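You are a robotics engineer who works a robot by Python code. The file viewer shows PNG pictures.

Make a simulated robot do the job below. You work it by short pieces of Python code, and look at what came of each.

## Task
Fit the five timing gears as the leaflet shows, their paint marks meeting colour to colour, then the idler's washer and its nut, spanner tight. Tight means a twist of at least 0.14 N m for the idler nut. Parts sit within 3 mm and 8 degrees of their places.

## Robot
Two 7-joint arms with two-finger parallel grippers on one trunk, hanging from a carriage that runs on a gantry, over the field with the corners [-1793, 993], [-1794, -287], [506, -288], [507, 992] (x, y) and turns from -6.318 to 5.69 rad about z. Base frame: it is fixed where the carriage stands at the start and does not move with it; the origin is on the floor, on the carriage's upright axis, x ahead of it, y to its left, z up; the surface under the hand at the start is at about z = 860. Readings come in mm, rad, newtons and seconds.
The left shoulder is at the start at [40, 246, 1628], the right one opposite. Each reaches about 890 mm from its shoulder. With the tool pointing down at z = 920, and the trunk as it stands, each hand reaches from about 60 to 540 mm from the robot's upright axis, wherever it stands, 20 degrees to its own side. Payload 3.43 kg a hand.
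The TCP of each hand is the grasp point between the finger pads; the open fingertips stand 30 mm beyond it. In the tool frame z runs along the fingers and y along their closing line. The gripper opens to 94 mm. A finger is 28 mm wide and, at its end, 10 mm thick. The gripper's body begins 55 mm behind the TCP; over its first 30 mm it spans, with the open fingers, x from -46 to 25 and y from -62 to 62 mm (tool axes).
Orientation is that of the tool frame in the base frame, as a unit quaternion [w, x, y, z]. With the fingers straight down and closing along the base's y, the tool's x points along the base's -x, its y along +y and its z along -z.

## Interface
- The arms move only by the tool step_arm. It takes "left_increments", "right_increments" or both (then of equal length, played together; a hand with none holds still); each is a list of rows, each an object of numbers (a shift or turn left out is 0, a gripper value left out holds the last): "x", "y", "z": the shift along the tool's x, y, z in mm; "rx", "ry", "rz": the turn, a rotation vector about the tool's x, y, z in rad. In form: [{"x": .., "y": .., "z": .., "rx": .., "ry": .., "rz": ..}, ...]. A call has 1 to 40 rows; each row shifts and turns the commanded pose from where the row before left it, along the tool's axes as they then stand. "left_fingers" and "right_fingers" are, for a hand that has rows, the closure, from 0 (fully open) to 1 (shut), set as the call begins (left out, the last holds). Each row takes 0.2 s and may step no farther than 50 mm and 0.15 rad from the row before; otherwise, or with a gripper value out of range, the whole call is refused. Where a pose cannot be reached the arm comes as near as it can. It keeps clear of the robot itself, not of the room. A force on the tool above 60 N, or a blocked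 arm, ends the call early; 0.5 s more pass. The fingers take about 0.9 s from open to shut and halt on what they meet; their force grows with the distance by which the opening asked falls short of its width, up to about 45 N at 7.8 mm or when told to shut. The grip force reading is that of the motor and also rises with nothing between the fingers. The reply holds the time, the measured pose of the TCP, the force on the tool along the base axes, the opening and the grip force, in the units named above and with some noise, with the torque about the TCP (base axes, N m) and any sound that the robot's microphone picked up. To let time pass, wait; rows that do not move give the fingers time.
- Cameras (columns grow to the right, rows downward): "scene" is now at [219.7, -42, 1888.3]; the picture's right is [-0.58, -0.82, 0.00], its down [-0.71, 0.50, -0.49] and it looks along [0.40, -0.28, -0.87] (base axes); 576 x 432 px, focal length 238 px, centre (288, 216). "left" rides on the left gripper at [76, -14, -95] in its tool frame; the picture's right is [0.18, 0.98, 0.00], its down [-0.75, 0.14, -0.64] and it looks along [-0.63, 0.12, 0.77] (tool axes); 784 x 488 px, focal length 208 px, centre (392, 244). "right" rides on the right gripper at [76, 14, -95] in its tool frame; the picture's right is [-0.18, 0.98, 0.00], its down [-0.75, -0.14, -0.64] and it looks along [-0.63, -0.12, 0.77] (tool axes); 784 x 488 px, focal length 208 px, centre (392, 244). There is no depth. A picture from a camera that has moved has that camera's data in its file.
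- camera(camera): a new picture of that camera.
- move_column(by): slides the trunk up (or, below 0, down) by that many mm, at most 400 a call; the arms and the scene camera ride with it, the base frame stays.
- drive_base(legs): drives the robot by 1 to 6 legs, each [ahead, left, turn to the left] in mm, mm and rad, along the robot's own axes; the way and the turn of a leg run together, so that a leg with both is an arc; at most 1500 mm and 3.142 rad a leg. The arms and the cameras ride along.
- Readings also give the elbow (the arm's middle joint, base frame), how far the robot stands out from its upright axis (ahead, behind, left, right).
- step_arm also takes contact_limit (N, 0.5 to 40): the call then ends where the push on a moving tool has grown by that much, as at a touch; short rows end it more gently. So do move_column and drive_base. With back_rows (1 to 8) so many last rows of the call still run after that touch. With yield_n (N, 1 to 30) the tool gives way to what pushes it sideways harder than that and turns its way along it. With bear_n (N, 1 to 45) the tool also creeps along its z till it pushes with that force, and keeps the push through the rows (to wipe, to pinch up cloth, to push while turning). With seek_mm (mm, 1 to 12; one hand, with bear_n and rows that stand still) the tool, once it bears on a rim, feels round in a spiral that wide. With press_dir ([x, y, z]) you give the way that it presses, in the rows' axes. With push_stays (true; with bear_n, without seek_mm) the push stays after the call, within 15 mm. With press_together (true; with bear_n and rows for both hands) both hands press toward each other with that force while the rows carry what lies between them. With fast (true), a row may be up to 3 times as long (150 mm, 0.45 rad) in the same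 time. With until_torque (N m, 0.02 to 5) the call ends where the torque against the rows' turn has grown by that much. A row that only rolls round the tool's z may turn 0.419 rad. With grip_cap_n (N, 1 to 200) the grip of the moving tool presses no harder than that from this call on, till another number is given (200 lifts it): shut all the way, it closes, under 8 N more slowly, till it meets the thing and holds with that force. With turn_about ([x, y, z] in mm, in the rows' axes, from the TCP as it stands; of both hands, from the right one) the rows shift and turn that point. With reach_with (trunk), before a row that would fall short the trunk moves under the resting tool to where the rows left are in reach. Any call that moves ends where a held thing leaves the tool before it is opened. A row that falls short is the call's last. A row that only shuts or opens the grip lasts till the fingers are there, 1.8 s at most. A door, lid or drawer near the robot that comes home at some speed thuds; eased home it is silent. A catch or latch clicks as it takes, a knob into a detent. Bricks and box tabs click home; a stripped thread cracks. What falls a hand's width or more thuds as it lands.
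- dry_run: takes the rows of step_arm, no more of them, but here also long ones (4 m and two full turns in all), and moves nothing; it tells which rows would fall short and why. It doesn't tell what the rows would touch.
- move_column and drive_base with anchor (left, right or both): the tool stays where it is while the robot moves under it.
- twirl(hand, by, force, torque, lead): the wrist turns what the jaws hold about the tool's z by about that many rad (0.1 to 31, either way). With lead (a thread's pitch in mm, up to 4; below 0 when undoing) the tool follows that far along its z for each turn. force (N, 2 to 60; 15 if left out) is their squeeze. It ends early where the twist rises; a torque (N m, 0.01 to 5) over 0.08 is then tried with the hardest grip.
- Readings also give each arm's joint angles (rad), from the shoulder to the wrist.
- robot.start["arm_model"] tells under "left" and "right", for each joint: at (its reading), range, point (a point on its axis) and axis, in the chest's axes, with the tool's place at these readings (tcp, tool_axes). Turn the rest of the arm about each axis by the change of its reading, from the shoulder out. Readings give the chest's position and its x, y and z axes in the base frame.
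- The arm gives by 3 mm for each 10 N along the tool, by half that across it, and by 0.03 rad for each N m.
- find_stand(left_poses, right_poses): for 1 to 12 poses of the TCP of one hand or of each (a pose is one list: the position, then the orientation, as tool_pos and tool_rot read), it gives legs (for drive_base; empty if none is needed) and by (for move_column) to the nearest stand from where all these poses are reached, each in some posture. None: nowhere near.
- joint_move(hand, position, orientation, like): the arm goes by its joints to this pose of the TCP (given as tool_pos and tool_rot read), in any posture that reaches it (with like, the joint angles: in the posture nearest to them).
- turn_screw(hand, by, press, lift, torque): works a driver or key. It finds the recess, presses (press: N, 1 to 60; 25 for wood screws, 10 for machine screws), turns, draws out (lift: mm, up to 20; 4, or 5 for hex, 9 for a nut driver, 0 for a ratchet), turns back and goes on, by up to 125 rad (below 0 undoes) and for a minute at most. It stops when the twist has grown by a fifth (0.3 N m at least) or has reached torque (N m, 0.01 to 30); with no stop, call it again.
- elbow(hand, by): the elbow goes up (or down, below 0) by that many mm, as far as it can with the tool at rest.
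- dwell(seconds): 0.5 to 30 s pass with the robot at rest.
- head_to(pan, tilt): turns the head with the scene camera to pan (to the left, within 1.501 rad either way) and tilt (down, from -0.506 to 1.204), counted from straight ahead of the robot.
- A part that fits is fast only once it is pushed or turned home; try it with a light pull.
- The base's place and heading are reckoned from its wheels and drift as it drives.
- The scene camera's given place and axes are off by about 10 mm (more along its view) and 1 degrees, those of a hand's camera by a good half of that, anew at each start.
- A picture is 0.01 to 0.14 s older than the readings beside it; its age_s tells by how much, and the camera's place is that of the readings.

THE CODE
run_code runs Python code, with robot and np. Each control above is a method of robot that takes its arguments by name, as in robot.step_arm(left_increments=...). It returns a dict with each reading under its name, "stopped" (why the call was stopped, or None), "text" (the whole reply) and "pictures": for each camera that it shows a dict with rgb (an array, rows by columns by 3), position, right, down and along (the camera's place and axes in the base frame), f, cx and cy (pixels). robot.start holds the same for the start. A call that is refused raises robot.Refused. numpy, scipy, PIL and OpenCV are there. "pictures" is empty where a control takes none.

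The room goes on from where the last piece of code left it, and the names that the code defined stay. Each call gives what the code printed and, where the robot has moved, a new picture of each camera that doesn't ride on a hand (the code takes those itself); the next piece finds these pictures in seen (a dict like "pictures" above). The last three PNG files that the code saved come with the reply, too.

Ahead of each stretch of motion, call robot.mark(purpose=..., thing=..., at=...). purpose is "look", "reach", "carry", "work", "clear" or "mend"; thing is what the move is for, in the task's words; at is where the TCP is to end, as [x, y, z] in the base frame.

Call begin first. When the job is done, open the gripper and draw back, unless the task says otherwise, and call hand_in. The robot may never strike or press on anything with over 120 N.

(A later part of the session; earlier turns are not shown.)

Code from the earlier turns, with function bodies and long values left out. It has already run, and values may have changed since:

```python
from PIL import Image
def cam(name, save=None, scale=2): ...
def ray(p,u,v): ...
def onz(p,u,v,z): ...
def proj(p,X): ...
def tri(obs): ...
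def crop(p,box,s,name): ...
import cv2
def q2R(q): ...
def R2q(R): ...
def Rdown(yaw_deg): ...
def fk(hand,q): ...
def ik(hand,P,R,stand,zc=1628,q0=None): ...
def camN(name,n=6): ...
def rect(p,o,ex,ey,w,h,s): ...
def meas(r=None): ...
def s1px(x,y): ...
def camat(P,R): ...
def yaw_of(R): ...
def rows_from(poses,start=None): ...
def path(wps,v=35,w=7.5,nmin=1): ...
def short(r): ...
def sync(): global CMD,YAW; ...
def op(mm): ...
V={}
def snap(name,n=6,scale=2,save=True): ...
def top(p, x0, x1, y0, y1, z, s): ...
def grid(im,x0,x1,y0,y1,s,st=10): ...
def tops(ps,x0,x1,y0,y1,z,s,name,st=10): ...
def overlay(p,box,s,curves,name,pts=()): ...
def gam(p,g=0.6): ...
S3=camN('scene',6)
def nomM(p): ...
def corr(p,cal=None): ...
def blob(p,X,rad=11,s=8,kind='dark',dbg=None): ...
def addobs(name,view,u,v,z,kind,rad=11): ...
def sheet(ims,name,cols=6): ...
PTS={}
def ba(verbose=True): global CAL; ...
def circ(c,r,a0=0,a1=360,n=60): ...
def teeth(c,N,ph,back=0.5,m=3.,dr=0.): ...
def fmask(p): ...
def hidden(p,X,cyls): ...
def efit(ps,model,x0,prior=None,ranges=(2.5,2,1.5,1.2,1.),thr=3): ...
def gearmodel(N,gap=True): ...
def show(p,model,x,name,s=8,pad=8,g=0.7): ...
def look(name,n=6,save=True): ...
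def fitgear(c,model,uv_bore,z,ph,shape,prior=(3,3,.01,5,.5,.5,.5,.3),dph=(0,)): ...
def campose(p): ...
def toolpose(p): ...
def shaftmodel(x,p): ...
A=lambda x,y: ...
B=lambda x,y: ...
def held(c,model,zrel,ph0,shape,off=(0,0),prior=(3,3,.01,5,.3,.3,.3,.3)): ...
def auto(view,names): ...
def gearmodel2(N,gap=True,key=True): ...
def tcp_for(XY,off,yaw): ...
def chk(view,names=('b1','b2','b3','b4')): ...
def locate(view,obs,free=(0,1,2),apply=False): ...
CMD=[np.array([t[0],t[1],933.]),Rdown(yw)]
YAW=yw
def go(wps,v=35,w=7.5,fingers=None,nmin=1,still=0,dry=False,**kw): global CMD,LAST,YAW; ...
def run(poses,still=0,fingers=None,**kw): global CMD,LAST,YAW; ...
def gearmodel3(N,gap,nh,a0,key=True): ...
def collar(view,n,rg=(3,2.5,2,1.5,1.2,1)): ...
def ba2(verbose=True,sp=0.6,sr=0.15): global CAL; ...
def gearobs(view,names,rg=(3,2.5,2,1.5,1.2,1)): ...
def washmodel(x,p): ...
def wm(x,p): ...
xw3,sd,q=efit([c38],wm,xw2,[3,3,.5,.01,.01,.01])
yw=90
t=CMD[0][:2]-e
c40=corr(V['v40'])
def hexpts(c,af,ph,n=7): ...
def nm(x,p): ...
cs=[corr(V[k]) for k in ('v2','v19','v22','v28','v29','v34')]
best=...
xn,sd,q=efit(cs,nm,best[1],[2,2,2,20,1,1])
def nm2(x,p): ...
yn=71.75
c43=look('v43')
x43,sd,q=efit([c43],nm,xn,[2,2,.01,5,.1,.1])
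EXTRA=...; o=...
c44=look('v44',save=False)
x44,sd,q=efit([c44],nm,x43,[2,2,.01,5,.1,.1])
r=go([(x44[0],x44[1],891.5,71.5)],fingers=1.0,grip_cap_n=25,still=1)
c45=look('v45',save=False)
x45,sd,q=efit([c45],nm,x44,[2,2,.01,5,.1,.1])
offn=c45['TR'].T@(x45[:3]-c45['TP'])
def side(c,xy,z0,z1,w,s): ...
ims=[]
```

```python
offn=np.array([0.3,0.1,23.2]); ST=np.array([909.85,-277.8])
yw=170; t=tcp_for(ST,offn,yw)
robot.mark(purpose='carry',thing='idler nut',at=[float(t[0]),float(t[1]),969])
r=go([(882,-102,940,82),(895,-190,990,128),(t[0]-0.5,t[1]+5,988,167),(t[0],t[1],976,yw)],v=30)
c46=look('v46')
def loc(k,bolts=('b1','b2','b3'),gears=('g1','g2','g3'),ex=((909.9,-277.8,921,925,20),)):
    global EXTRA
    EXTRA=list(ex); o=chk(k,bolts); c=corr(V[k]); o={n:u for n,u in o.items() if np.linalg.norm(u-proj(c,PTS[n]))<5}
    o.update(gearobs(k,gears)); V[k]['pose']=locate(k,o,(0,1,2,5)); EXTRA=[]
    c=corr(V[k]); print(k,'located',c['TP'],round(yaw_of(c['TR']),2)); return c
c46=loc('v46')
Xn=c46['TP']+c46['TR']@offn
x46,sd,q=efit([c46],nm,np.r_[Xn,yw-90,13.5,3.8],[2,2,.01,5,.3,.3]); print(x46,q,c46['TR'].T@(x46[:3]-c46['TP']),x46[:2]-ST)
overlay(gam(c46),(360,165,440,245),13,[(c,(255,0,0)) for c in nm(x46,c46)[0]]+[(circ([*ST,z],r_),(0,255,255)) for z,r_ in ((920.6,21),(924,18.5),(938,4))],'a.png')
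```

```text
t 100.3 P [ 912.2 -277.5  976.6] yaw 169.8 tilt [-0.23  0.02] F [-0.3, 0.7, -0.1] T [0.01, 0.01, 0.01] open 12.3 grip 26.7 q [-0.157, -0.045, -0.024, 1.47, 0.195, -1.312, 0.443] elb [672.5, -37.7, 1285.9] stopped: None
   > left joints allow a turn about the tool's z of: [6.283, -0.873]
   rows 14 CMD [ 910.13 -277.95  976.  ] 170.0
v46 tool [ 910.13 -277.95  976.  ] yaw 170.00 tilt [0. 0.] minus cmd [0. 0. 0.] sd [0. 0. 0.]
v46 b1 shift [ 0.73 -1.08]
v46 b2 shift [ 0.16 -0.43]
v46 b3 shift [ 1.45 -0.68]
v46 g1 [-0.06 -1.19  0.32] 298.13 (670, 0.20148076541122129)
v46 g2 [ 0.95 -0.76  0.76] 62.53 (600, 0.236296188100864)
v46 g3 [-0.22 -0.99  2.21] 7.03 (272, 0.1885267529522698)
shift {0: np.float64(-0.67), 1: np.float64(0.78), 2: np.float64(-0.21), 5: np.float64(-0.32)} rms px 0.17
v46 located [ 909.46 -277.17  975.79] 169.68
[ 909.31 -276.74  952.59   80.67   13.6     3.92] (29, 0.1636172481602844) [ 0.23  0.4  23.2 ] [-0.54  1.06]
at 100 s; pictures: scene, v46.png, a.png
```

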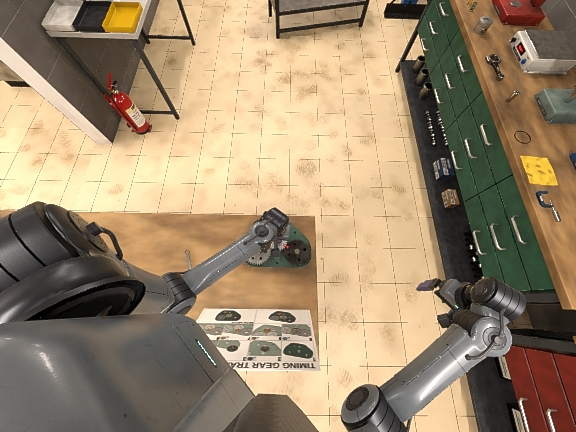

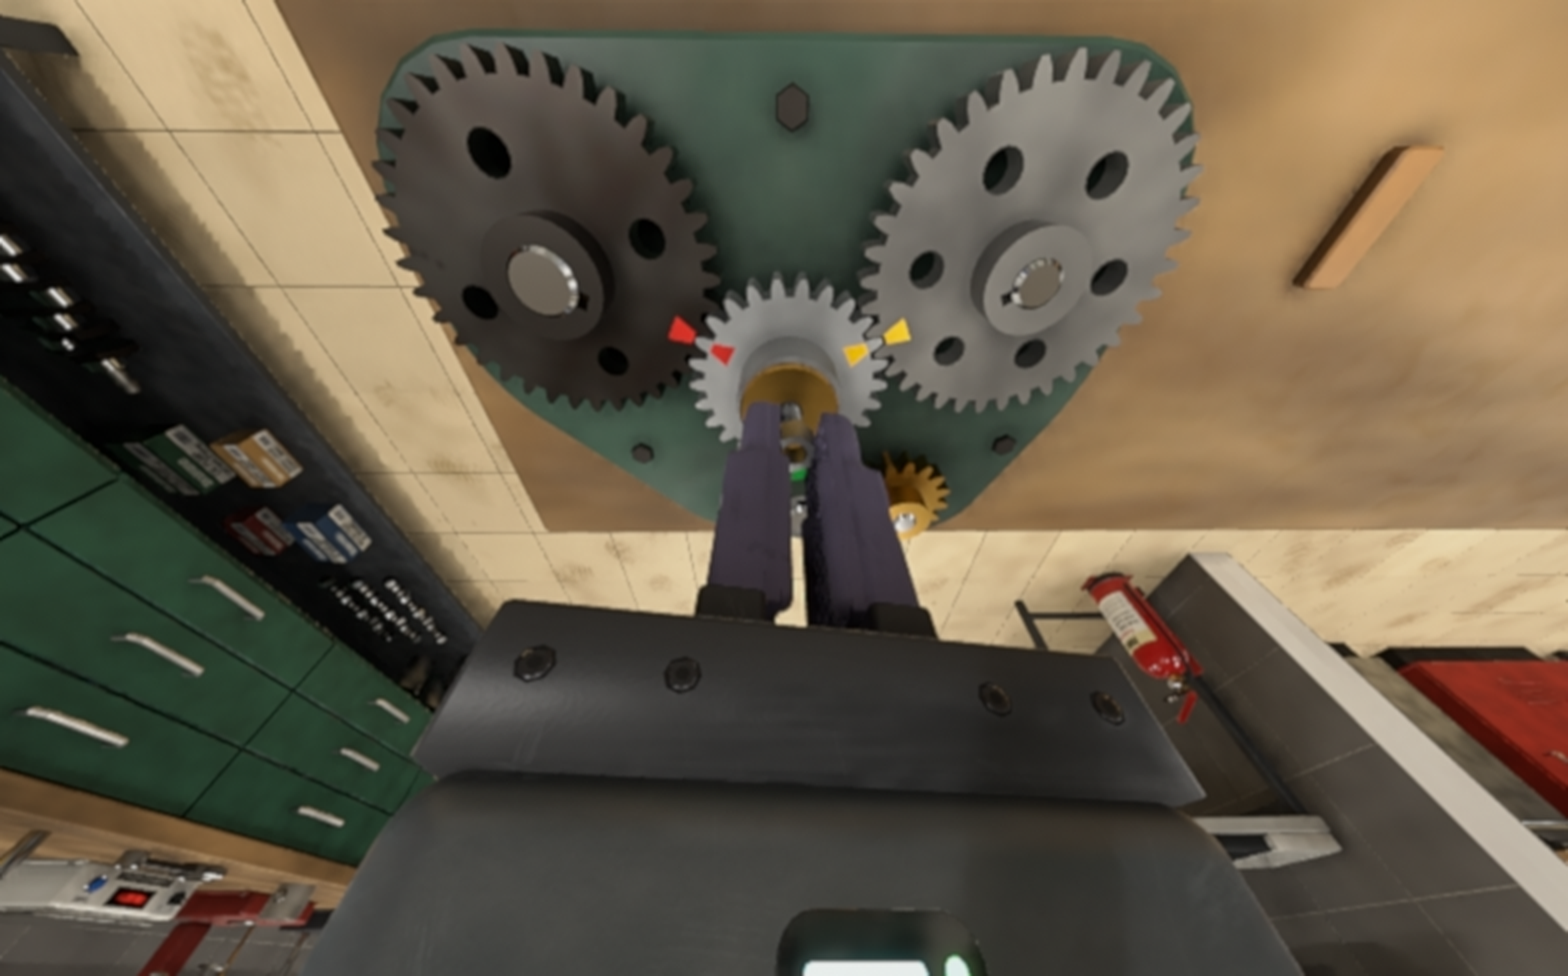

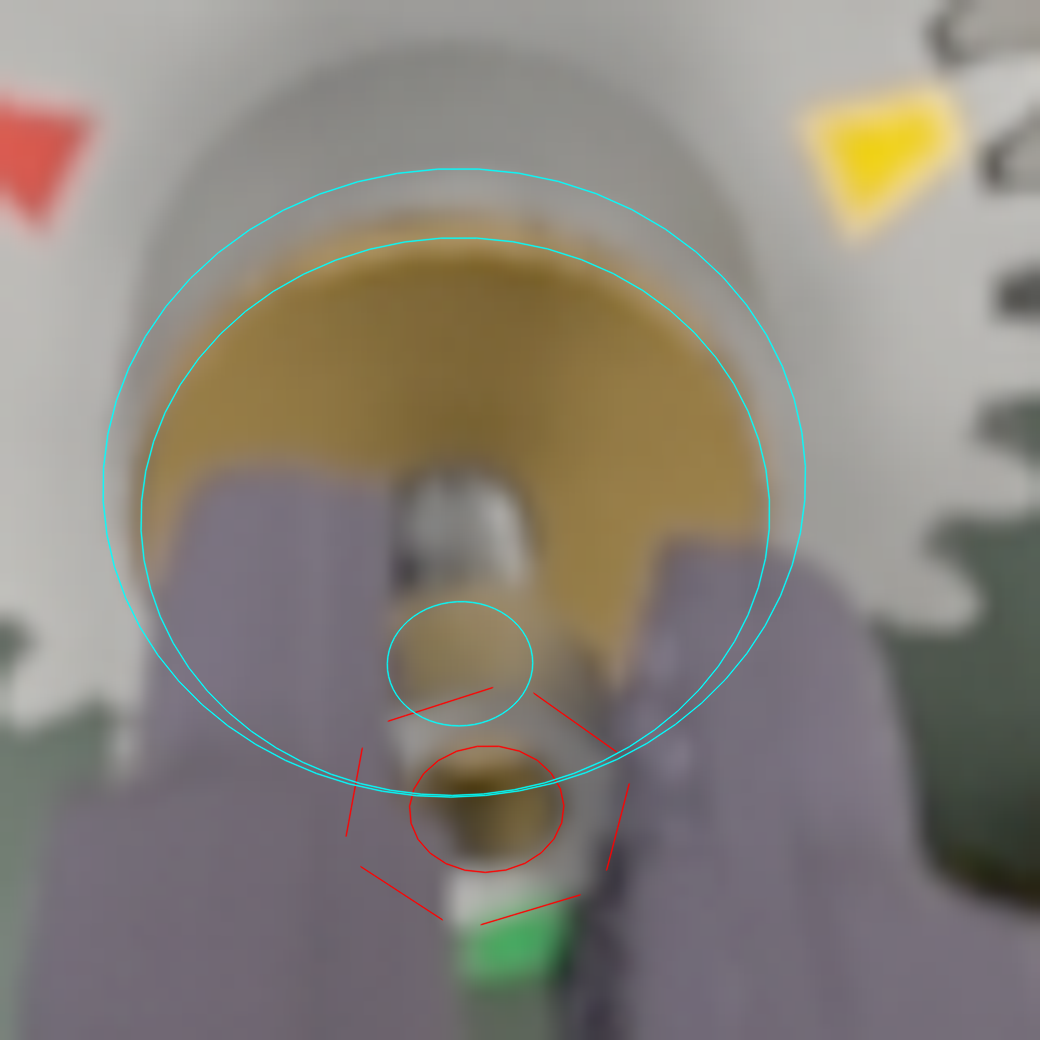

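```python
t=CMD[0][:2]+[0.55,-0.8]
robot.mark(purpose='carry',thing='idler nut',at=[float(t[0]),float(t[1]),968])
r=go([(t[0],t[1],973,yw),(t[0],t[1],966.8,yw)],v=2,contact_limit=12,still=3)
c47=look('v47',save=False); c47=loc('v47')
Xn=c47['TP']+c47['TR']@offn; print(Xn)
overlay(gam(c47),(360,165,440,245),12,[(c,(255,0,0)) for c in nm(np.r_[Xn,yw-90,13.2,4],c47)[0]]+[(circ([*ST,z],r_),(0,255,255)) for z,r_ in ((924,18.5),(938,4))],'a.png')
poses=[(CMD[0]-[0,0,1.25*k*20/360],Rdown(yw-20*k)) for k in range(1,19)]
print(robot.dry_run(left_increments=rows_from(poses))['text'])
```

```text
t 102.0 P [ 910.8 -278.5  966.8] yaw 169.7 tilt [0.01 0.11] F [-0.6, 0.2, -0.4] T [0.02, -0.03, -0.03] open 12.3 grip 26.2 q [-0.145, -0.049, -0.019, 1.433, 0.19, -1.286, 0.442] elb [673.4, -45.7, 1288.2] stopped: None
   > left joints allow a turn about the tool's z of: [6.283, -0.873]
   rows 8 CMD [ 910.68 -278.75  966.8 ] 170.0
v47 tool [ 910.68 -278.75  966.8 ] yaw 170.00 tilt [0. 0.] minus cmd [0. 0. 0.] sd [0. 0. 0.]
v47 b1 shift [ 0.96 -1.14]
v47 b2 shift [-0.03 -0.33]
v47 b3 shift [ 1.73 -0.31]
v47 g1 [ 0.03 -1.04 -0.12] 298.24 (664, 0.2070426482989901)
v47 g2 [ 1.29 -0.56  0.55] 62.59 (593, 0.23608197162435138)
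v47 g3 [ 0.15 -0.75  1.51] 7.15 (254, 0.18224007115853366)
shift {0: np.float64(-0.9), 1: np.float64(0.58), 2: np.float64(0.1), 5: np.float64(-0.44)} rms px 0.16
v47 located [ 909.78 -278.17  966.9 ] 169.56
[ 909.5  -278.01  943.7 ]
every row is in reach
at 102 s; pictures: scene, a.png
```

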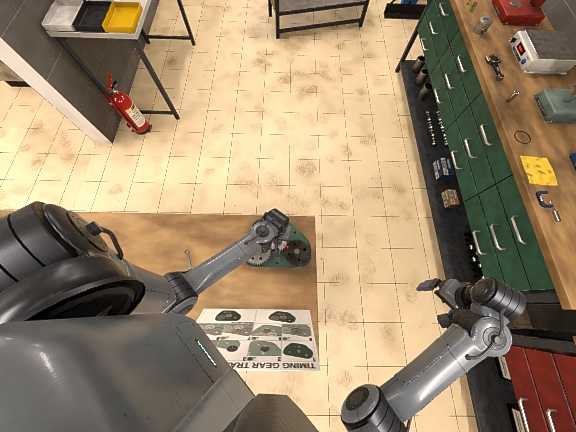

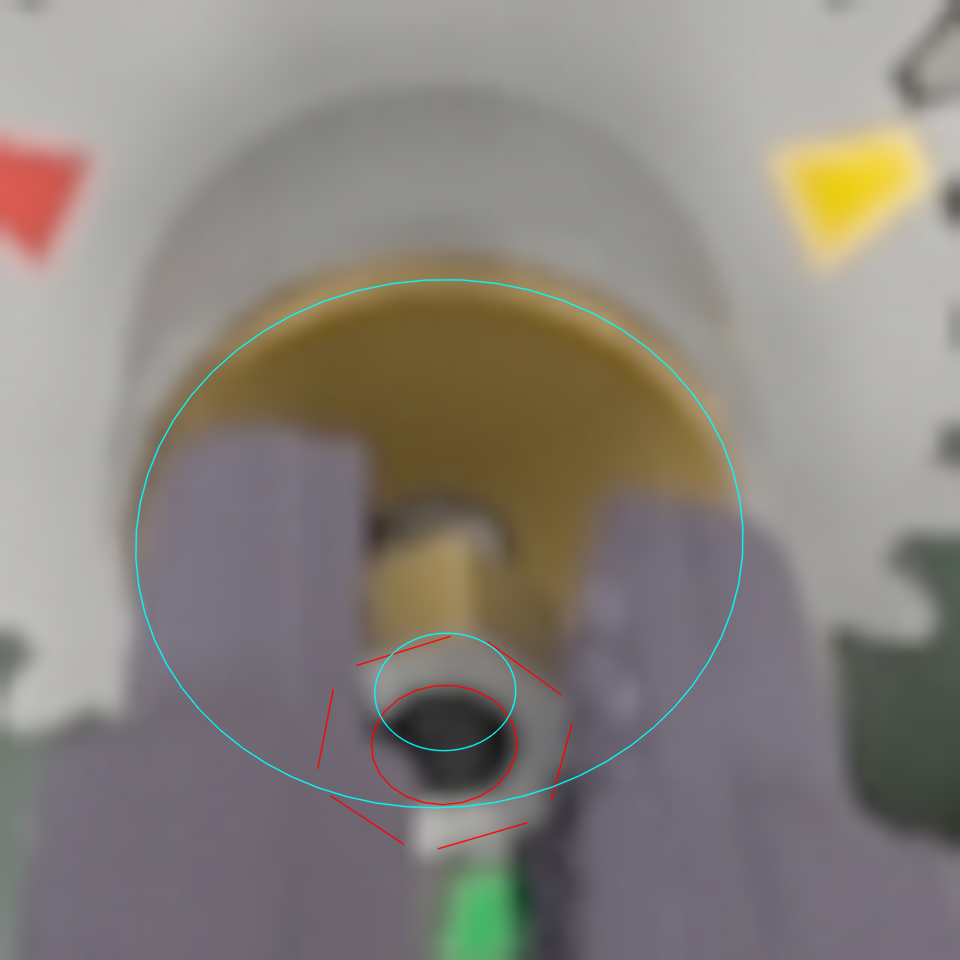

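```python
t=CMD[0][:2]+[0.15,0.15]
r=go([(t[0],t[1],964.6,yw)],v=1.2,still=3)
c48=look('v48',save=False); c48=loc('v48')
Xn=c48['TP']+c48['TR']@offn; print(Xn)
overlay(gam(c48),(360,165,440,245),10,[(c,(255,0,0)) for c in nm(np.r_[Xn,yw-90,13.2,4],c48)[0]]+[(circ([*ST,z],r_),(0,255,255)) for z,r_ in ((924,18.5),(938,4))],'a.png')
```

```text
t 103.1 P [ 912.1 -278.5  964.9] yaw 169.7 tilt [0.01 0.11] F [1.1, 0.4, 0.6] T [0.02, -0.02, -0.02] open 12.3 grip 26.4 q [-0.143, -0.051, -0.016, 1.422, 0.188, -1.279, 0.442] elb [672.3, -45.5, 1289.6] stopped: None
   > left joints allow a turn about the tool's z of: [6.283, -0.873]
   rows 5 CMD [ 910.83 -278.6   964.6 ] 170.0
v48 tool [ 910.83 -278.6   964.6 ] yaw 170.00 tilt [0. 0.] minus cmd [0. 0. 0.] sd [0. 0. 0.]
v48 b1 shift [ 1.04 -1.24]
v48 b2 shift [ 0.32 -0.21]
v48 b3 shift [ 2.14 -0.51]
v48 g1 [ 0.11 -1.21  0.41] 298.23 (665, 0.2064237651585115)
v48 g2 [ 1.35 -0.69  0.96] 62.58 (599, 0.24750956507589833)
v48 g3 [ 0.36 -0.83  1.68] 7.17 (252, 0.176778856337398)
shift {0: np.float64(-0.99), 1: np.float64(0.69), 2: np.float64(-0.3), 5: np.float64(-0.44)} rms px 0.17
v48 located [ 909.84 -277.91  964.3 ] 169.56
[ 909.56 -277.76  941.1 ]
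at 103 s; pictures: scene, a.png
```

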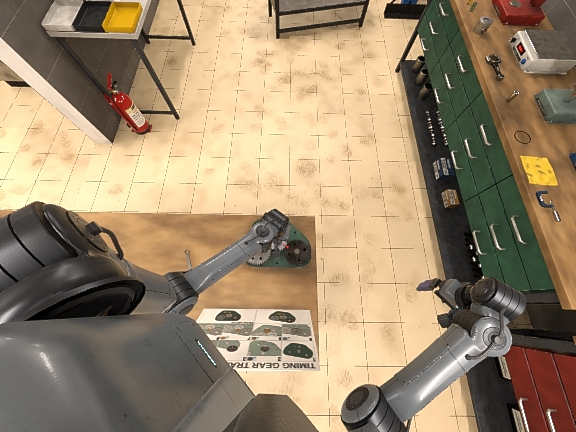

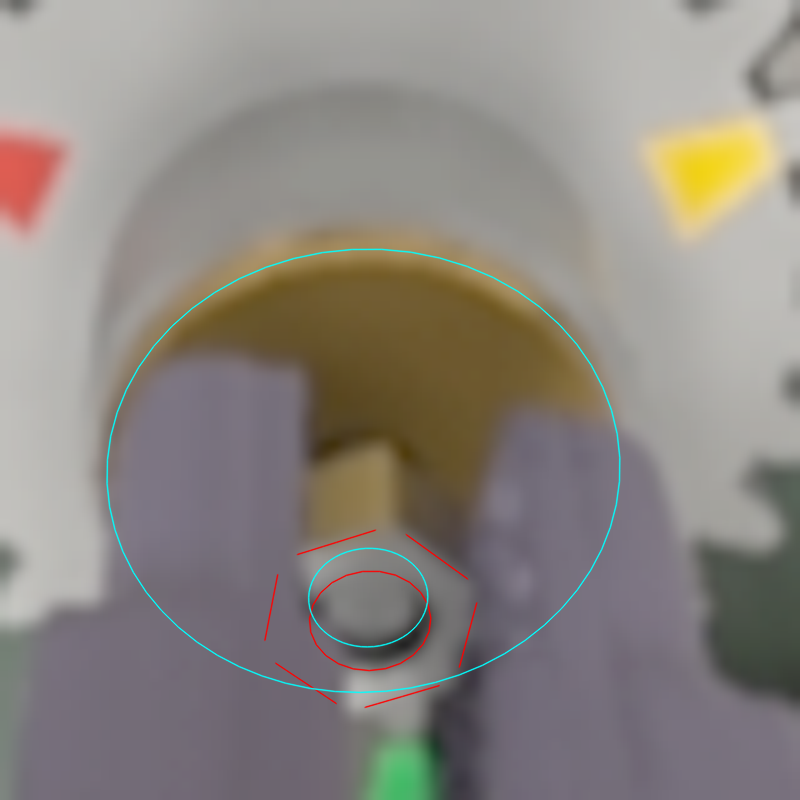

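```python
robot.mark(purpose='carry',thing='idler nut',at=[float(t[0]),float(t[1]),960])
r=go([(t[0],t[1],956.5,yw)],v=1.0,contact_limit=3.5,still=2)
c49=look('v49',save=False); c49=loc('v49')
Xn=c49['TP']+c49['TR']@offn; print(Xn)
overlay(gam(c49),(360,165,440,250),10,[(c,(255,0,0)) for c in nm(np.r_[Xn,yw-90,13.2,4],c49)[0]]+[(circ([*ST,z],r_),(0,255,255)) for z,r_ in ((924,18.5),(938,4))],'a.png')
```

```text
t 104.1 P [ 911.8 -277.4  963.7] yaw 169.7 tilt [0.01 0.11] F [0.1, 0.5, -0.5] T [-0.01, -0.02, 0.0] open 12.3 grip 26.1 q [-0.141, -0.051, -0.016, 1.417, 0.188, -1.276, 0.442] elb [672.3, -45.5, 1289.6] stopped: stopped in row 2 (left hand): the force on the tool changed by as much as was asked; the commanded pose now lies on the row's line, as far along as the tool got
   > left joints allow a turn about the tool's z of: [6.283, -0.873]
   > stopped in row 2 (left hand): the force on the tool changed by as much as was asked; the commanded pose now lies on the row's line, as far along as the tool got
   rows 11 CMD [ 910.83 -278.6   962.99] 170.0
v49 tool [ 910.83 -278.6   962.99] yaw 170.00 tilt [0. 0.] minus cmd [0. 0. 0.] sd [0. 0. 0.]
v49 b1 shift [ 0.77 -1.46]
v49 b2 shift [-0.4  -0.85]
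v49 b3 shift [ 1.54 -0.62]
v49 g1 [-0.15 -1.41 -0.19] 298.21 (670, 0.211393883461964)
v49 g2 [ 1.08 -0.9   0.57] 62.59 (596, 0.2457667797517534)
v49 g3 [ 0.05 -1.09  1.23] 7.16 (247, 0.18048462333037582)
shift {0: np.float64(-0.7), 1: np.float64(0.95), 2: np.float64(0.2), 5: np.float64(-0.45)} rms px 0.18
v49 located [ 910.13 -277.65  963.19] 169.55
[ 909.85 -277.5   939.99]
at 104 s; pictures: scene, a.png
```

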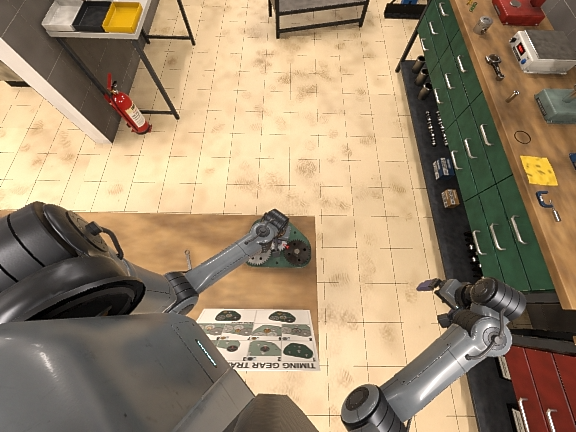

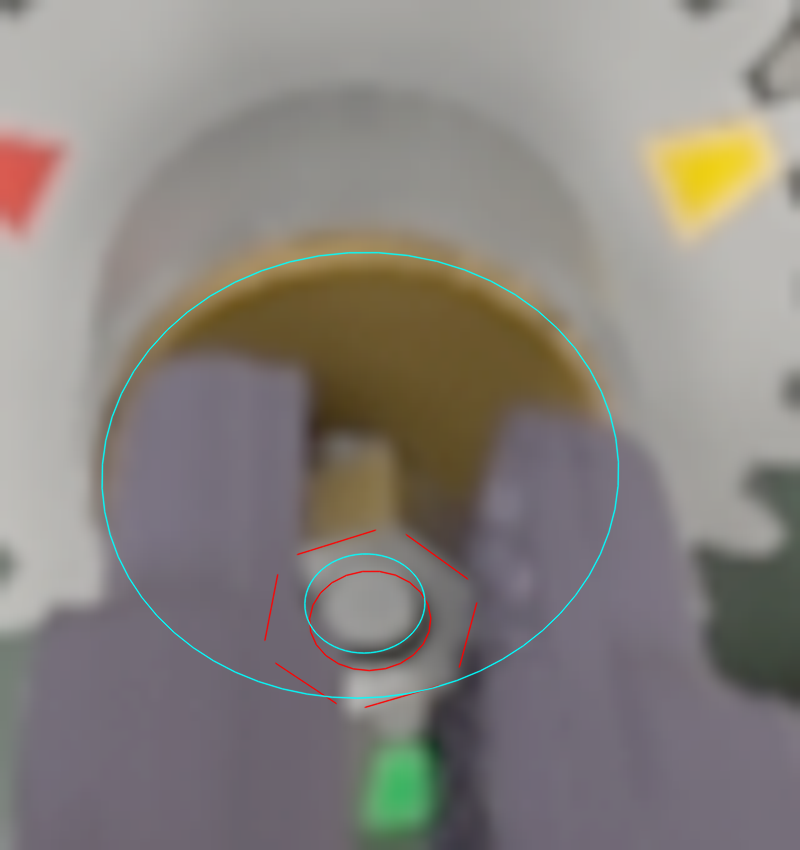

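```python
robot.mark(purpose='work',thing='idler nut',at=[float(t[0]),float(t[1]),961.5])
P0_=CMD[0].copy()
ang=np.cumsum([6,14]+[20]*14+[14,6])
poses=[(P0_+[-0.5*a/320,0.4*a/320,-min(1.2,0.1*a)-1.25*a/360],Rdown(yw-a)) for a in ang]
try:
    r=run(poses,still=2,until_torque=0.12)
except robot.Refused as e:
    print('refused',e)
    ang=np.arange(1,39)*8.4
    poses=[(P0_+[-0.5*a/320,0.4*a/320,-min(1.2,0.1*a)-1.25*a/360],Rdown(yw-a)) for a in ang]
    r=run(poses,still=2,until_torque=0.12)
c50=look('v50'); c50=loc('v50')
Xn=c50['TP']+c50['TR']@offn; print(Xn)
overlay(gam(c50),(360,165,440,250),10,[(c,(255,0,0)) for c in nm(np.r_[Xn,YAW-90,13.2,4],c50)[0]]+[(circ([*ST,z],r_),(0,255,255)) for z,r_ in ((924,18.5),(938,4))],'a.png')
```

```text
t 108.2 P [ 911.6 -279.1  962. ] yaw -150.3 tilt [-0.31  0.27] F [-0.9, 1.0, 4.2] T [-0.02, -0.03, 0.02] open 12.3 grip 26.3 q [0.681, 0.642, -1.552, 1.328, -0.831, -0.517, -2.927] elb [953.3, -48.7, 1404.3] stopped: None
   > left joints allow a turn about the tool's z of: [0.698, -6.283]
   rows 20 CMD [ 910.33 -278.2   960.68] -150.0
v50 tool [ 910.33 -278.2   960.68] yaw -150.00 tilt [0. 0.] minus cmd [0. 0. 0.] sd [0. 0. 0.]
v50 b1 shift [ 0.75 -1.79]
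v50 b3 shift [ 0.74 -0.14]
v50 g1 [-0.64 -1.31 -1.6 ] 298.39 (630, 0.20753028684508082)
v50 g2 [ 0.91 -0.86 -0.44] 62.59 (396, 0.20672430123305263)
v50 g3 [-0.08 -1.3   0.24] 7.29 (249, 0.18531308362106844)
shift {0: np.float64(-0.43), 1: np.float64(0.71), 2: np.float64(1.24), 5: np.float64(-0.48)} rms px 0.29
v50 located [ 909.9  -277.49  961.92] -150.48
[ 909.59 -277.55  938.72]
at 108 s; pictures: scene, v50.png, a.png
```

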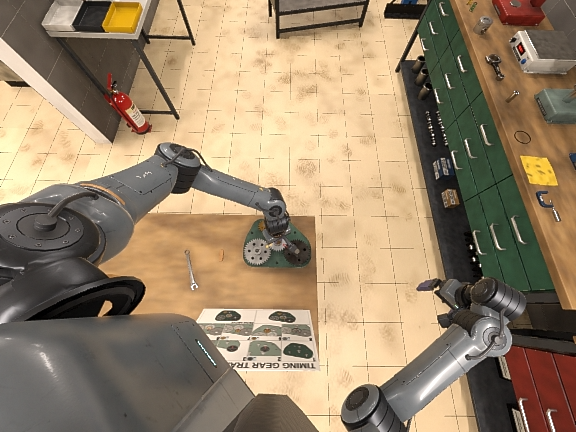

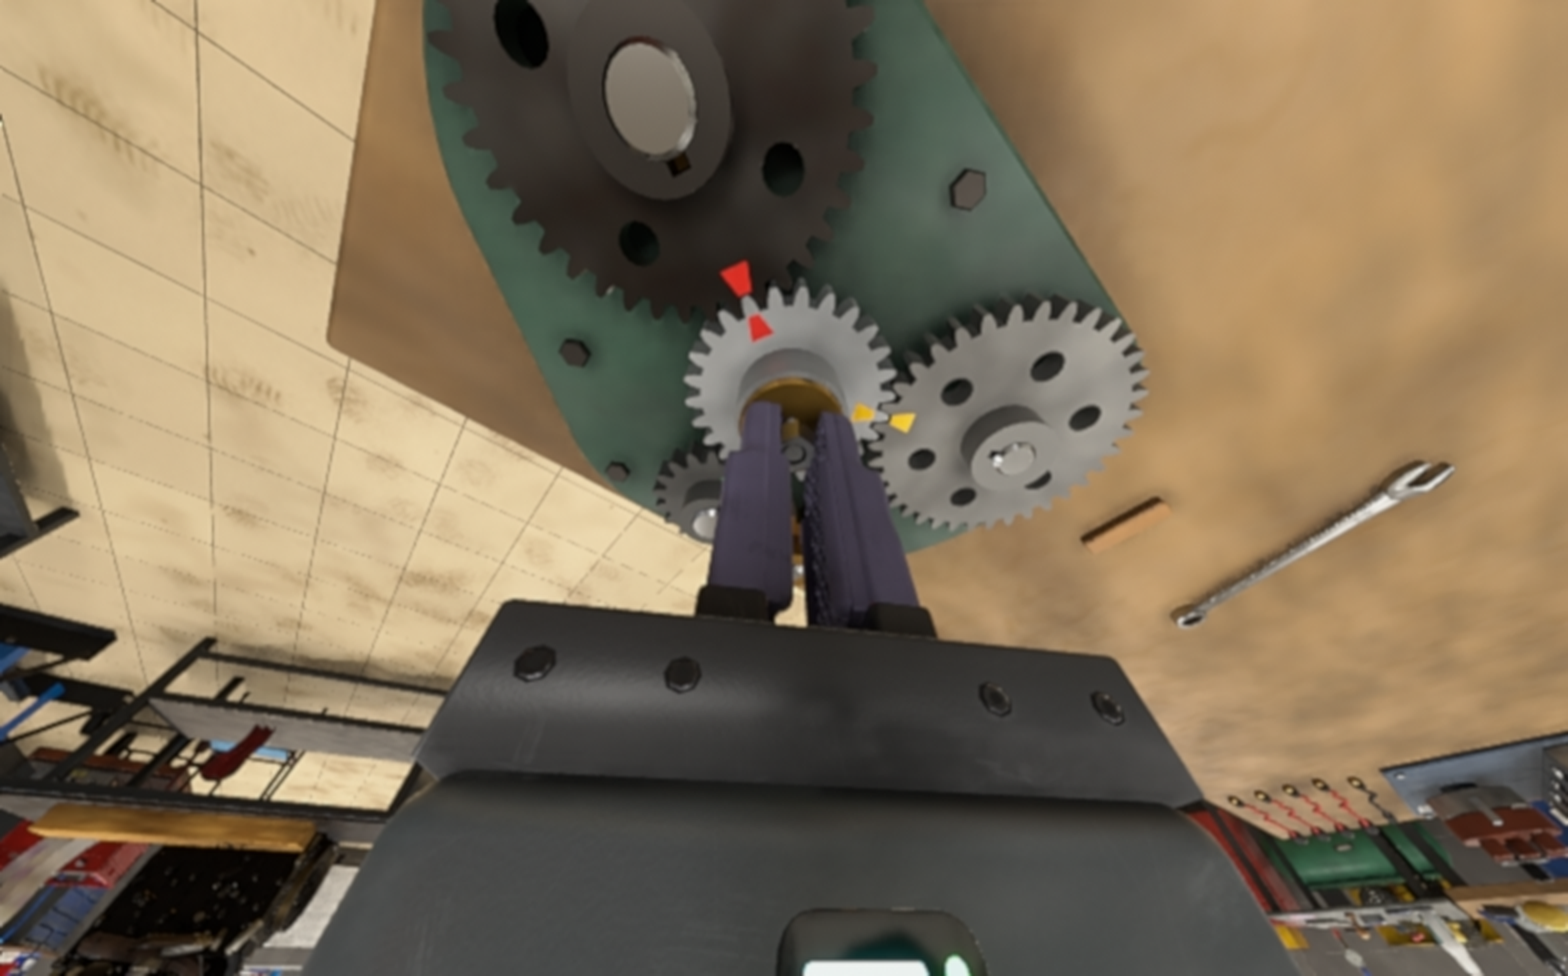

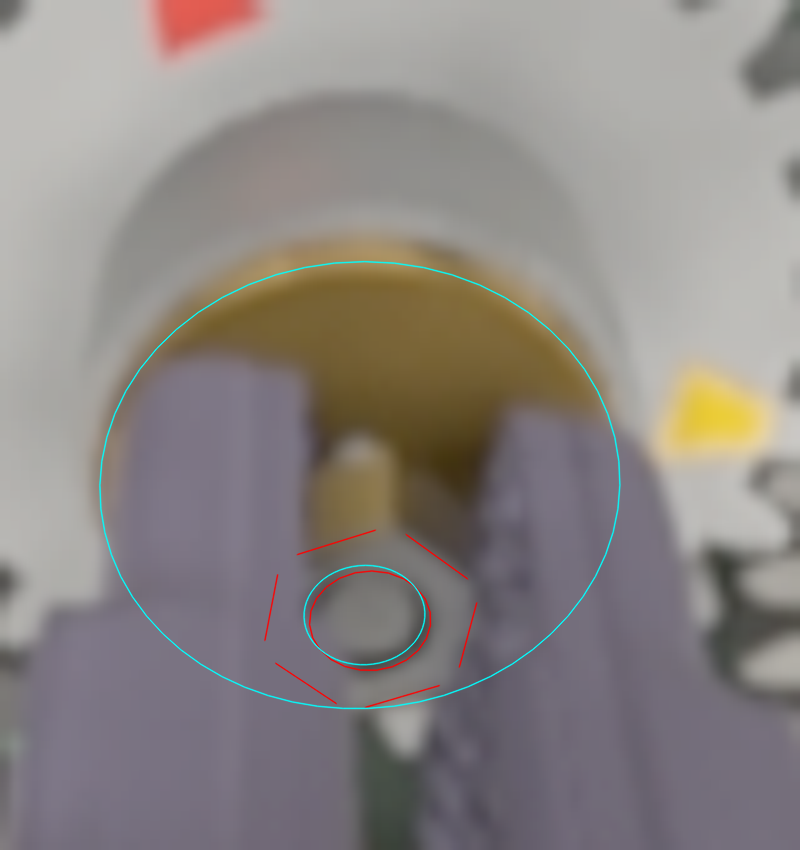

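```python
robot.mark(purpose='work',thing='idler nut',at=[float(t[0]),float(t[1]),956])
P1_=CMD[0]+[0,0,1.2]
r=run([(P1_,CMD[1])],still=1,fingers=op(23))
assert r['left_opening']>19
ang=np.cumsum([8,16]+[23]*11+[15,8]); print(ang[-1])
r=run([(P1_+np.array([0.3,-0.4,0])*a/300,Rdown(-150+a)) for a in ang])
c51=look('v51',save=False); c51=loc('v51')
x51,sd,q=efit([c51],nm,np.r_[ST,938.7,YAW-90,13.3,4],[.3,.3,2,8,.3,.3]); print('nut',x51,q)
im1=overlay(gam(c51),(360,175,440,255),9,[(c,(255,0,0)) for c in nm(x51,c51)[0]],None)
r=robot.twirl(hand='left',by=21,force=15,lead=1.25); LAST=r; short(r)
Image.fromarray(im1).save('a.png')
p=snap('v52')
```

```text
t 109.2 P [ 912.8 -279.1  963.4] yaw -149.9 tilt [-0.31  0.27] F [0.9, -0.6, 0.1] T [-0.03, 0.02, -0.02] open 23.1 grip 0.1 q [0.707, 0.637, -1.597, 1.326, -0.819, -0.497, -2.896] elb [954.3, -53.7, 1406.2] stopped: None
   > left joints allow a turn about the tool's z of: [0.698, -6.283]
   rows 2 CMD [ 910.33 -278.2   961.88] -150.0
300
t 112.6 P [ 912.8 -279.   963.5] yaw 150.0 tilt [-0.38  0.34] F [0.2, -0.6, -0.6] T [0.0, 0.0, -0.03] open 23.1 grip 0.0 q [-0.122, 0.103, -0.087, 1.401, -0.307, -1.264, 0.661] elb [711.4, -13.3, 1288.0] stopped: None
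   > left joints allow a turn about the tool's z of: [5.934, -1.745]
   rows 15 CMD [ 910.63 -278.6   961.88] 150.0
v51 tool [ 910.63 -278.6   961.88] yaw 150.00 tilt [0. 0.] minus cmd [0. 0. 0.] sd [0. 0. 0.]
v51 b1 shift [ 0.46 -0.94]
v51 b2 shift [ 0.13 -0.45]
v51 g1 [-0.03 -0.87 -0.33] 297.97 (560, 0.21581277081420536)
v51 g2 [ 0.33 -0.29  0.55] 62.3 (586, 0.26423681077822075)
v51 g3 [-0.37 -0.63  1.54] 6.87 (243, 0.1797408295103071)
shift {0: np.float64(-0.4), 1: np.float64(0.71), 2: np.float64(0.02), 5: np.float64(-0.24)} rms px 0.17
v51 located [ 910.23 -277.89  961.9 ] 149.76
nut [ 909.85 -277.59  938.38   59.27   13.52    4.2 ] (60, 0.15120426144689256)
t 169.4 P [ 911.4 -278.3  959.6] yaw 32.5 tilt [-0.41 -0.24] F [0.6, -0.3, 0.0] T [-0.02, -0.01, 0.02] open 21.0 grip 0.1 q [0.312, 0.576, -0.929, 1.297, -0.908, -0.778, -0.126] elb [892.8, -8.2, 1350.4] stopped: it turns too hard, or the strokes slip, at about 0.42 N m
   > fingers rolled: 19.844
   > strokes: 10
   > stopped: it turns too hard, or the strokes slip, at about 0.42 N m
at 169 s; pictures: scene, a.png, v52.png
```

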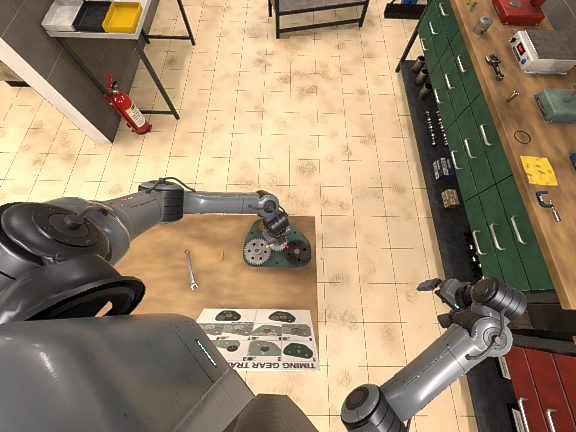

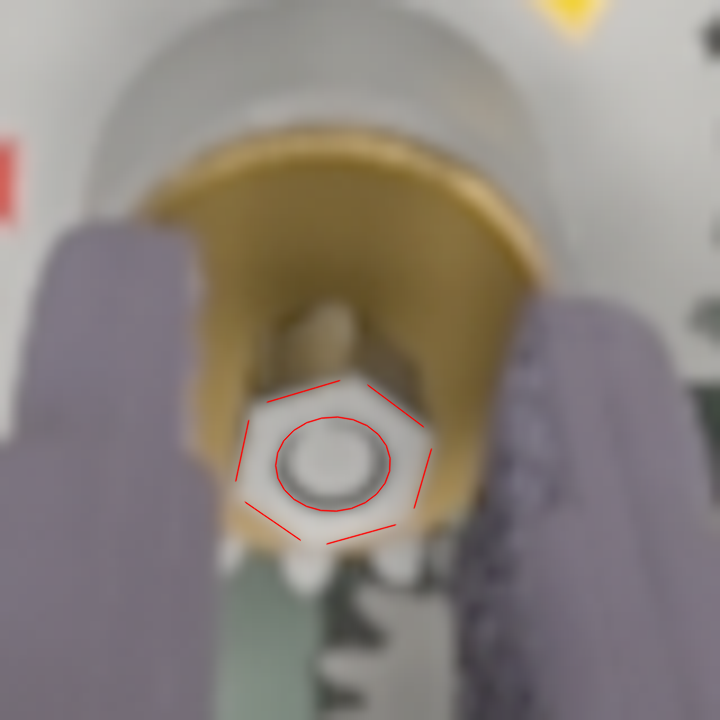

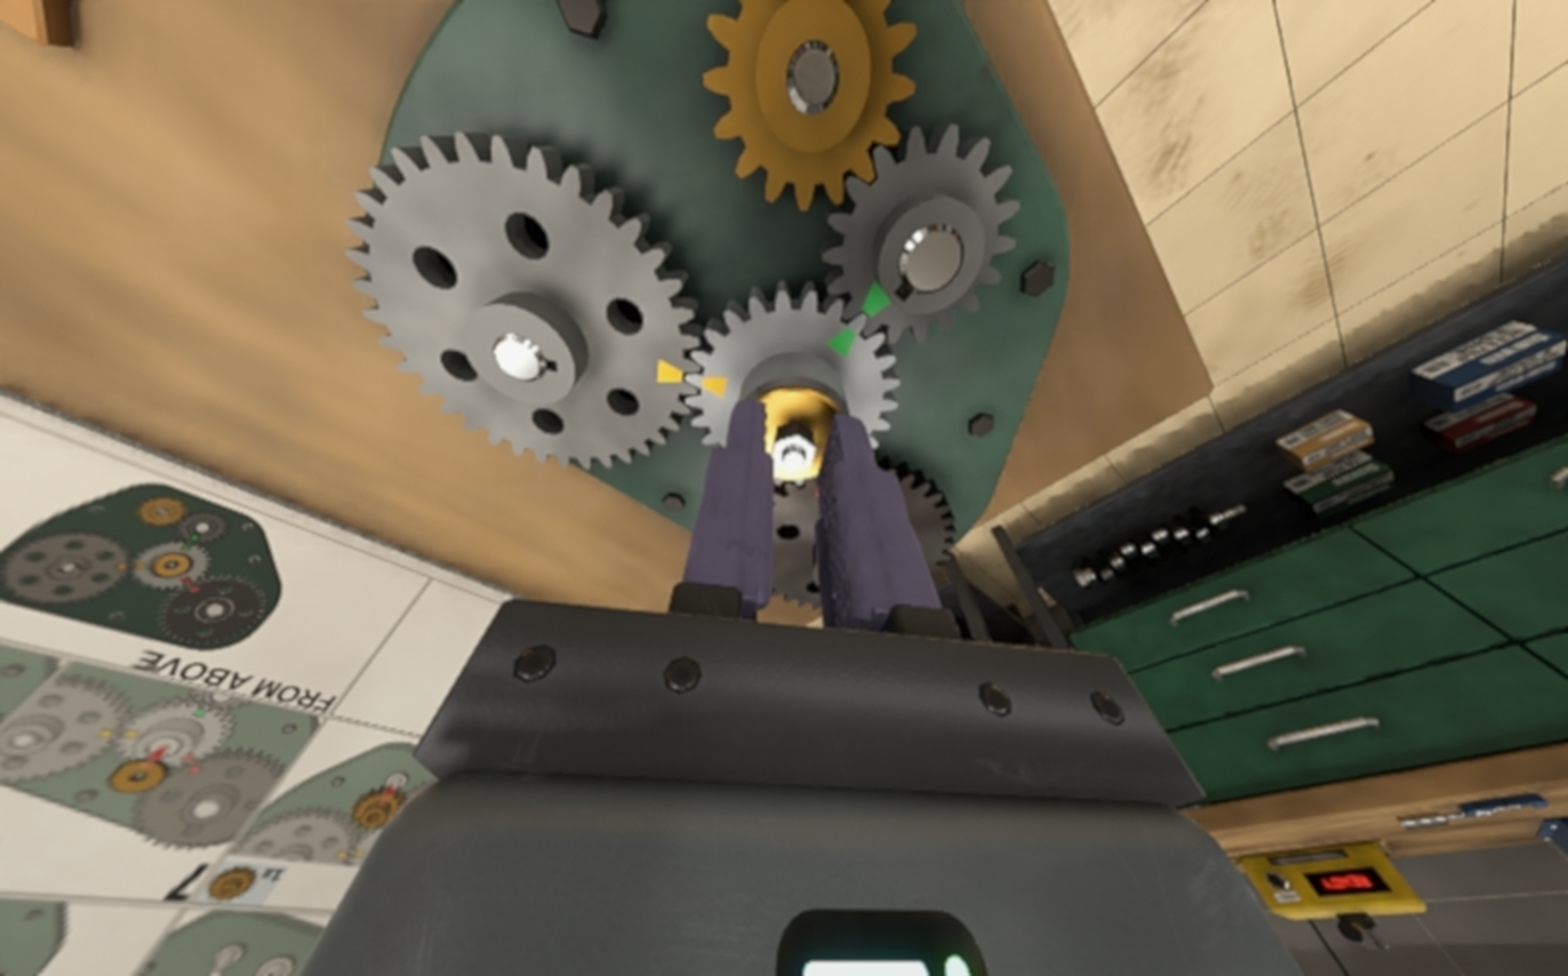

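```python
print(r['text'])
P,R=meas(); Pc,Rc=campose(V['v52']); print(P,Pc,yaw_of(Rc),np.degrees(Rc[:2,2]))
YAW=32.3; CMD=[np.array([910.3,-278.2,958.3]),Rdown(YAW)]; V['v52']['cmd']=(CMD[0].copy(),CMD[1].copy())
c52=loc('v52',bolts=('b1','b3','b4'),gears=('g1','g3','g4','g5'))
c52=loc('v52',bolts=('b1','b3','b4'),gears=('g1','g3','g4','g5'))
res=[]
for ph in range(0,60,10):
    x,sd,q=efit([c52],nm,np.r_[ST,934.5,YAW-90+ph,13.5,4],[.3,.3,2,8,.3,.3]); res.append((q[0]/q[1],x)); print(x,q)
x52=max(res,key=lambda t:t[0])[1]
sheet([overlay(c52,(365,185,430,250),12,[],None),overlay(c52,(365,185,430,250),12,[(c,(255,0,0)) for c in nm(x52,c52)[0]+hexpts([x52[0],x52[1],x52[2]-8],13,x52[3])]+[(circ([*ST,938],4),(0,160,255))],None)],'a.png',2)
```

```text
t: 169.4
left_tool_pos: [911.4, -278.3, 959.6]
left_tool_rot: [0.001, 0.96, 0.28, -0.004]
left_force: [0.6, -0.3, 0.0]
left_mean force: [0.27, -0.25, -0.01]
left_wrist_torque: [-0.02, -0.01, 0.02]
left_opening: 21.0
left_grip_force: 0.1
left_joint angles: [0.312, 0.576, -0.929, 1.297, -0.908, -0.778, -0.126]
left_elbow: [892.8, -8.2, 1350.4]
right_tool_pos: [676.4, -753.4, 1179.3]
right_tool_rot: [0.0, 0.385, 0.923, 0.0]
right_force: [0.7, -0.5, 0.6]
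right_mean force: [0.19, 0.36, 0.33]
right_wrist_torque: [0.04, -0.02, 0.02]
right_opening: 94.0
right_grip_force: 0.0
right_joint angles: [0.333, -0.04, 0.176, 1.473, -0.405, -1.815, 0.239]
right_elbow: [450.0, -485.3, 1319.7]
trunk travel left (down, up): [-781.0, 0.0]
robot x, y, heading: [493.3, -185.3, -0.798]
stands out: [579.0, 94.0, 493.0, 332.0]
chest position: [494.0, -188.2, 1628.5]
chest axes: [[0.7015, -0.7127, 0.0], [0.7127, 0.7015, 0.0], [0.0, 0.0, 1.0]]
head pan, tilt: [0.799, 1.201]
fingers rolled: 19.844
strokes: 10
stopped: it turns too hard, or the strokes slip, at about 0.42 N m
[ 911.4 -278.3  959.6] [ 910.   -278.09  959.38] 32.606475037019834 [-0.26 -0.03]
v52 b1 shift [ 1.29 -0.15]
v52 b3 shift [ 0.62 -0.07]
v52 b4 shift [ 0.65 -0.42]
v52 g1 [ 0.6  -0.37 -0.09] 297.77 (662, 0.22762347180515458)
v52 g3 [ 0.71 -0.45  0.14] 6.54 (233, 0.20429372380532218)
v52 g4 [ 0.28 -1.11 -0.85] 185.99 (311, 0.20781623686900605)
v52 g5 [ 0.51 -0.4  -0.95] 18.57 (198, 0.22121538632944804)
shift {0: np.float64(-0.53), 1: np.float64(0.47), 2: np.float64(0.24), 5: np.float64(-0.01)} rms px 0.3
v52 located [ 909.77 -277.73  958.54] 32.29
v52 b1 shift [0.53 0.26]
v52 b3 shift [0.05 0.19]
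v52 b4 shift [ 0.16 -0.11]
v52 g1 [0.07 0.12 0.14] 297.76 (662, 0.22718795385422777)
v52 g3 [0.18 0.02 0.36] 6.53 (233, 0.20467065943910526)
v52 g4 [-0.25 -0.65 -0.62] 185.98 (311, 0.20738903619618515)
v52 g5 [-0.01  0.06 -0.74] 18.56 (198, 0.21946317083084274)
shift {0: np.float64(0.0), 1: np.float64(-0.0), 2: np.float64(-0.0), 5: np.float64(0.0)} rms px 0.3
v52 located [ 909.77 -277.73  958.54] 32.29
[ 909.9  -277.84  934.86  -59.57   13.67    3.77] (54, 0.17610914123410706)
[ 909.9  -277.84  934.87  -59.17   13.67    3.77] (54, 0.18696176864582592)
[ 909.89 -277.82  934.88  -57.98   13.71    3.77] (55, 0.2024671885405175)
[ 909.96 -277.84  935.07   -4.42   13.89    3.84] (52, 0.23317502468081158)
[ 909.9  -277.84  934.85   -0.75   13.66    3.77] (54, 0.19794049808274103)
[ 909.9  -277.84  934.86    0.24   13.66    3.77] (54, 0.18231157480965565)
at 169 s; pictures: a.png
```

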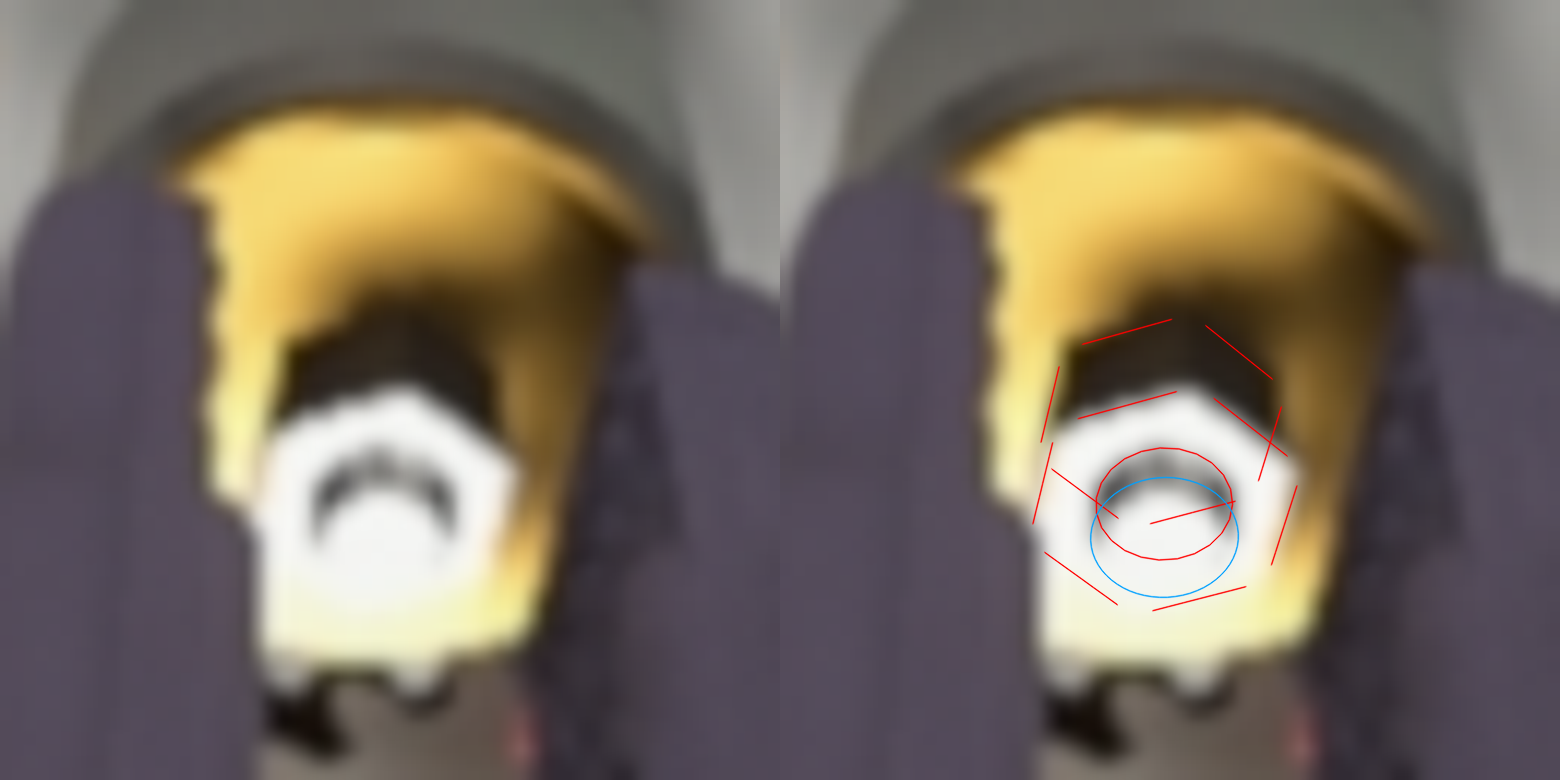

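```python
ims=[grid(top(corr(V[k]),700,900,35,135,863,4),700,900,35,135,4,20) for k in ('v3','v50','v18')]
ims.append(grid(top(S3,720,920,55,155,863,4),720,920,55,155,4,20))
sheet(ims,'a.png',4)
CMD=[np.array([910.2,-278.1,958.5]),Rdown(32.3)]
```

```text
at 169 s; pictures: a.png
```

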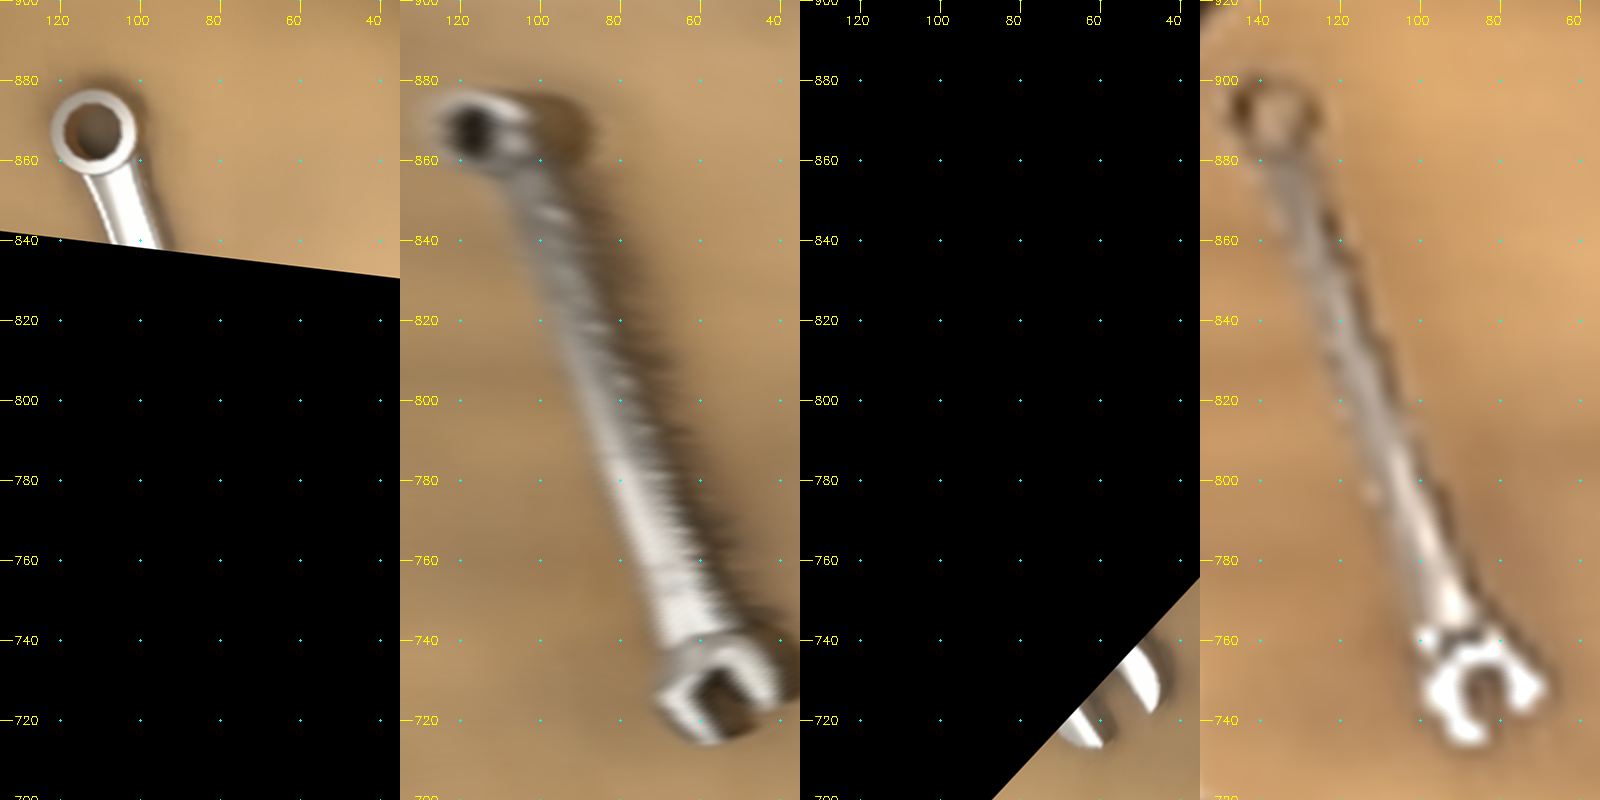

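```python
G0=np.array([787,81.]); ys=200.6
wpA=[(909,-275,990,36),(880,-190,1005,80),(835,-50,990,145)]
wpB=[(797,58,960,192),(G0[0],G0[1],925,ys)]
ps=path(wpA+wpB+[(G0[0],G0[1],889,ys)],v=40,w=8); print(len(ps),robot.dry_run(left_increments=rows_from(ps))['text'])
```

```text
26 every row is in reach
at 169 s; pictures: scene
```

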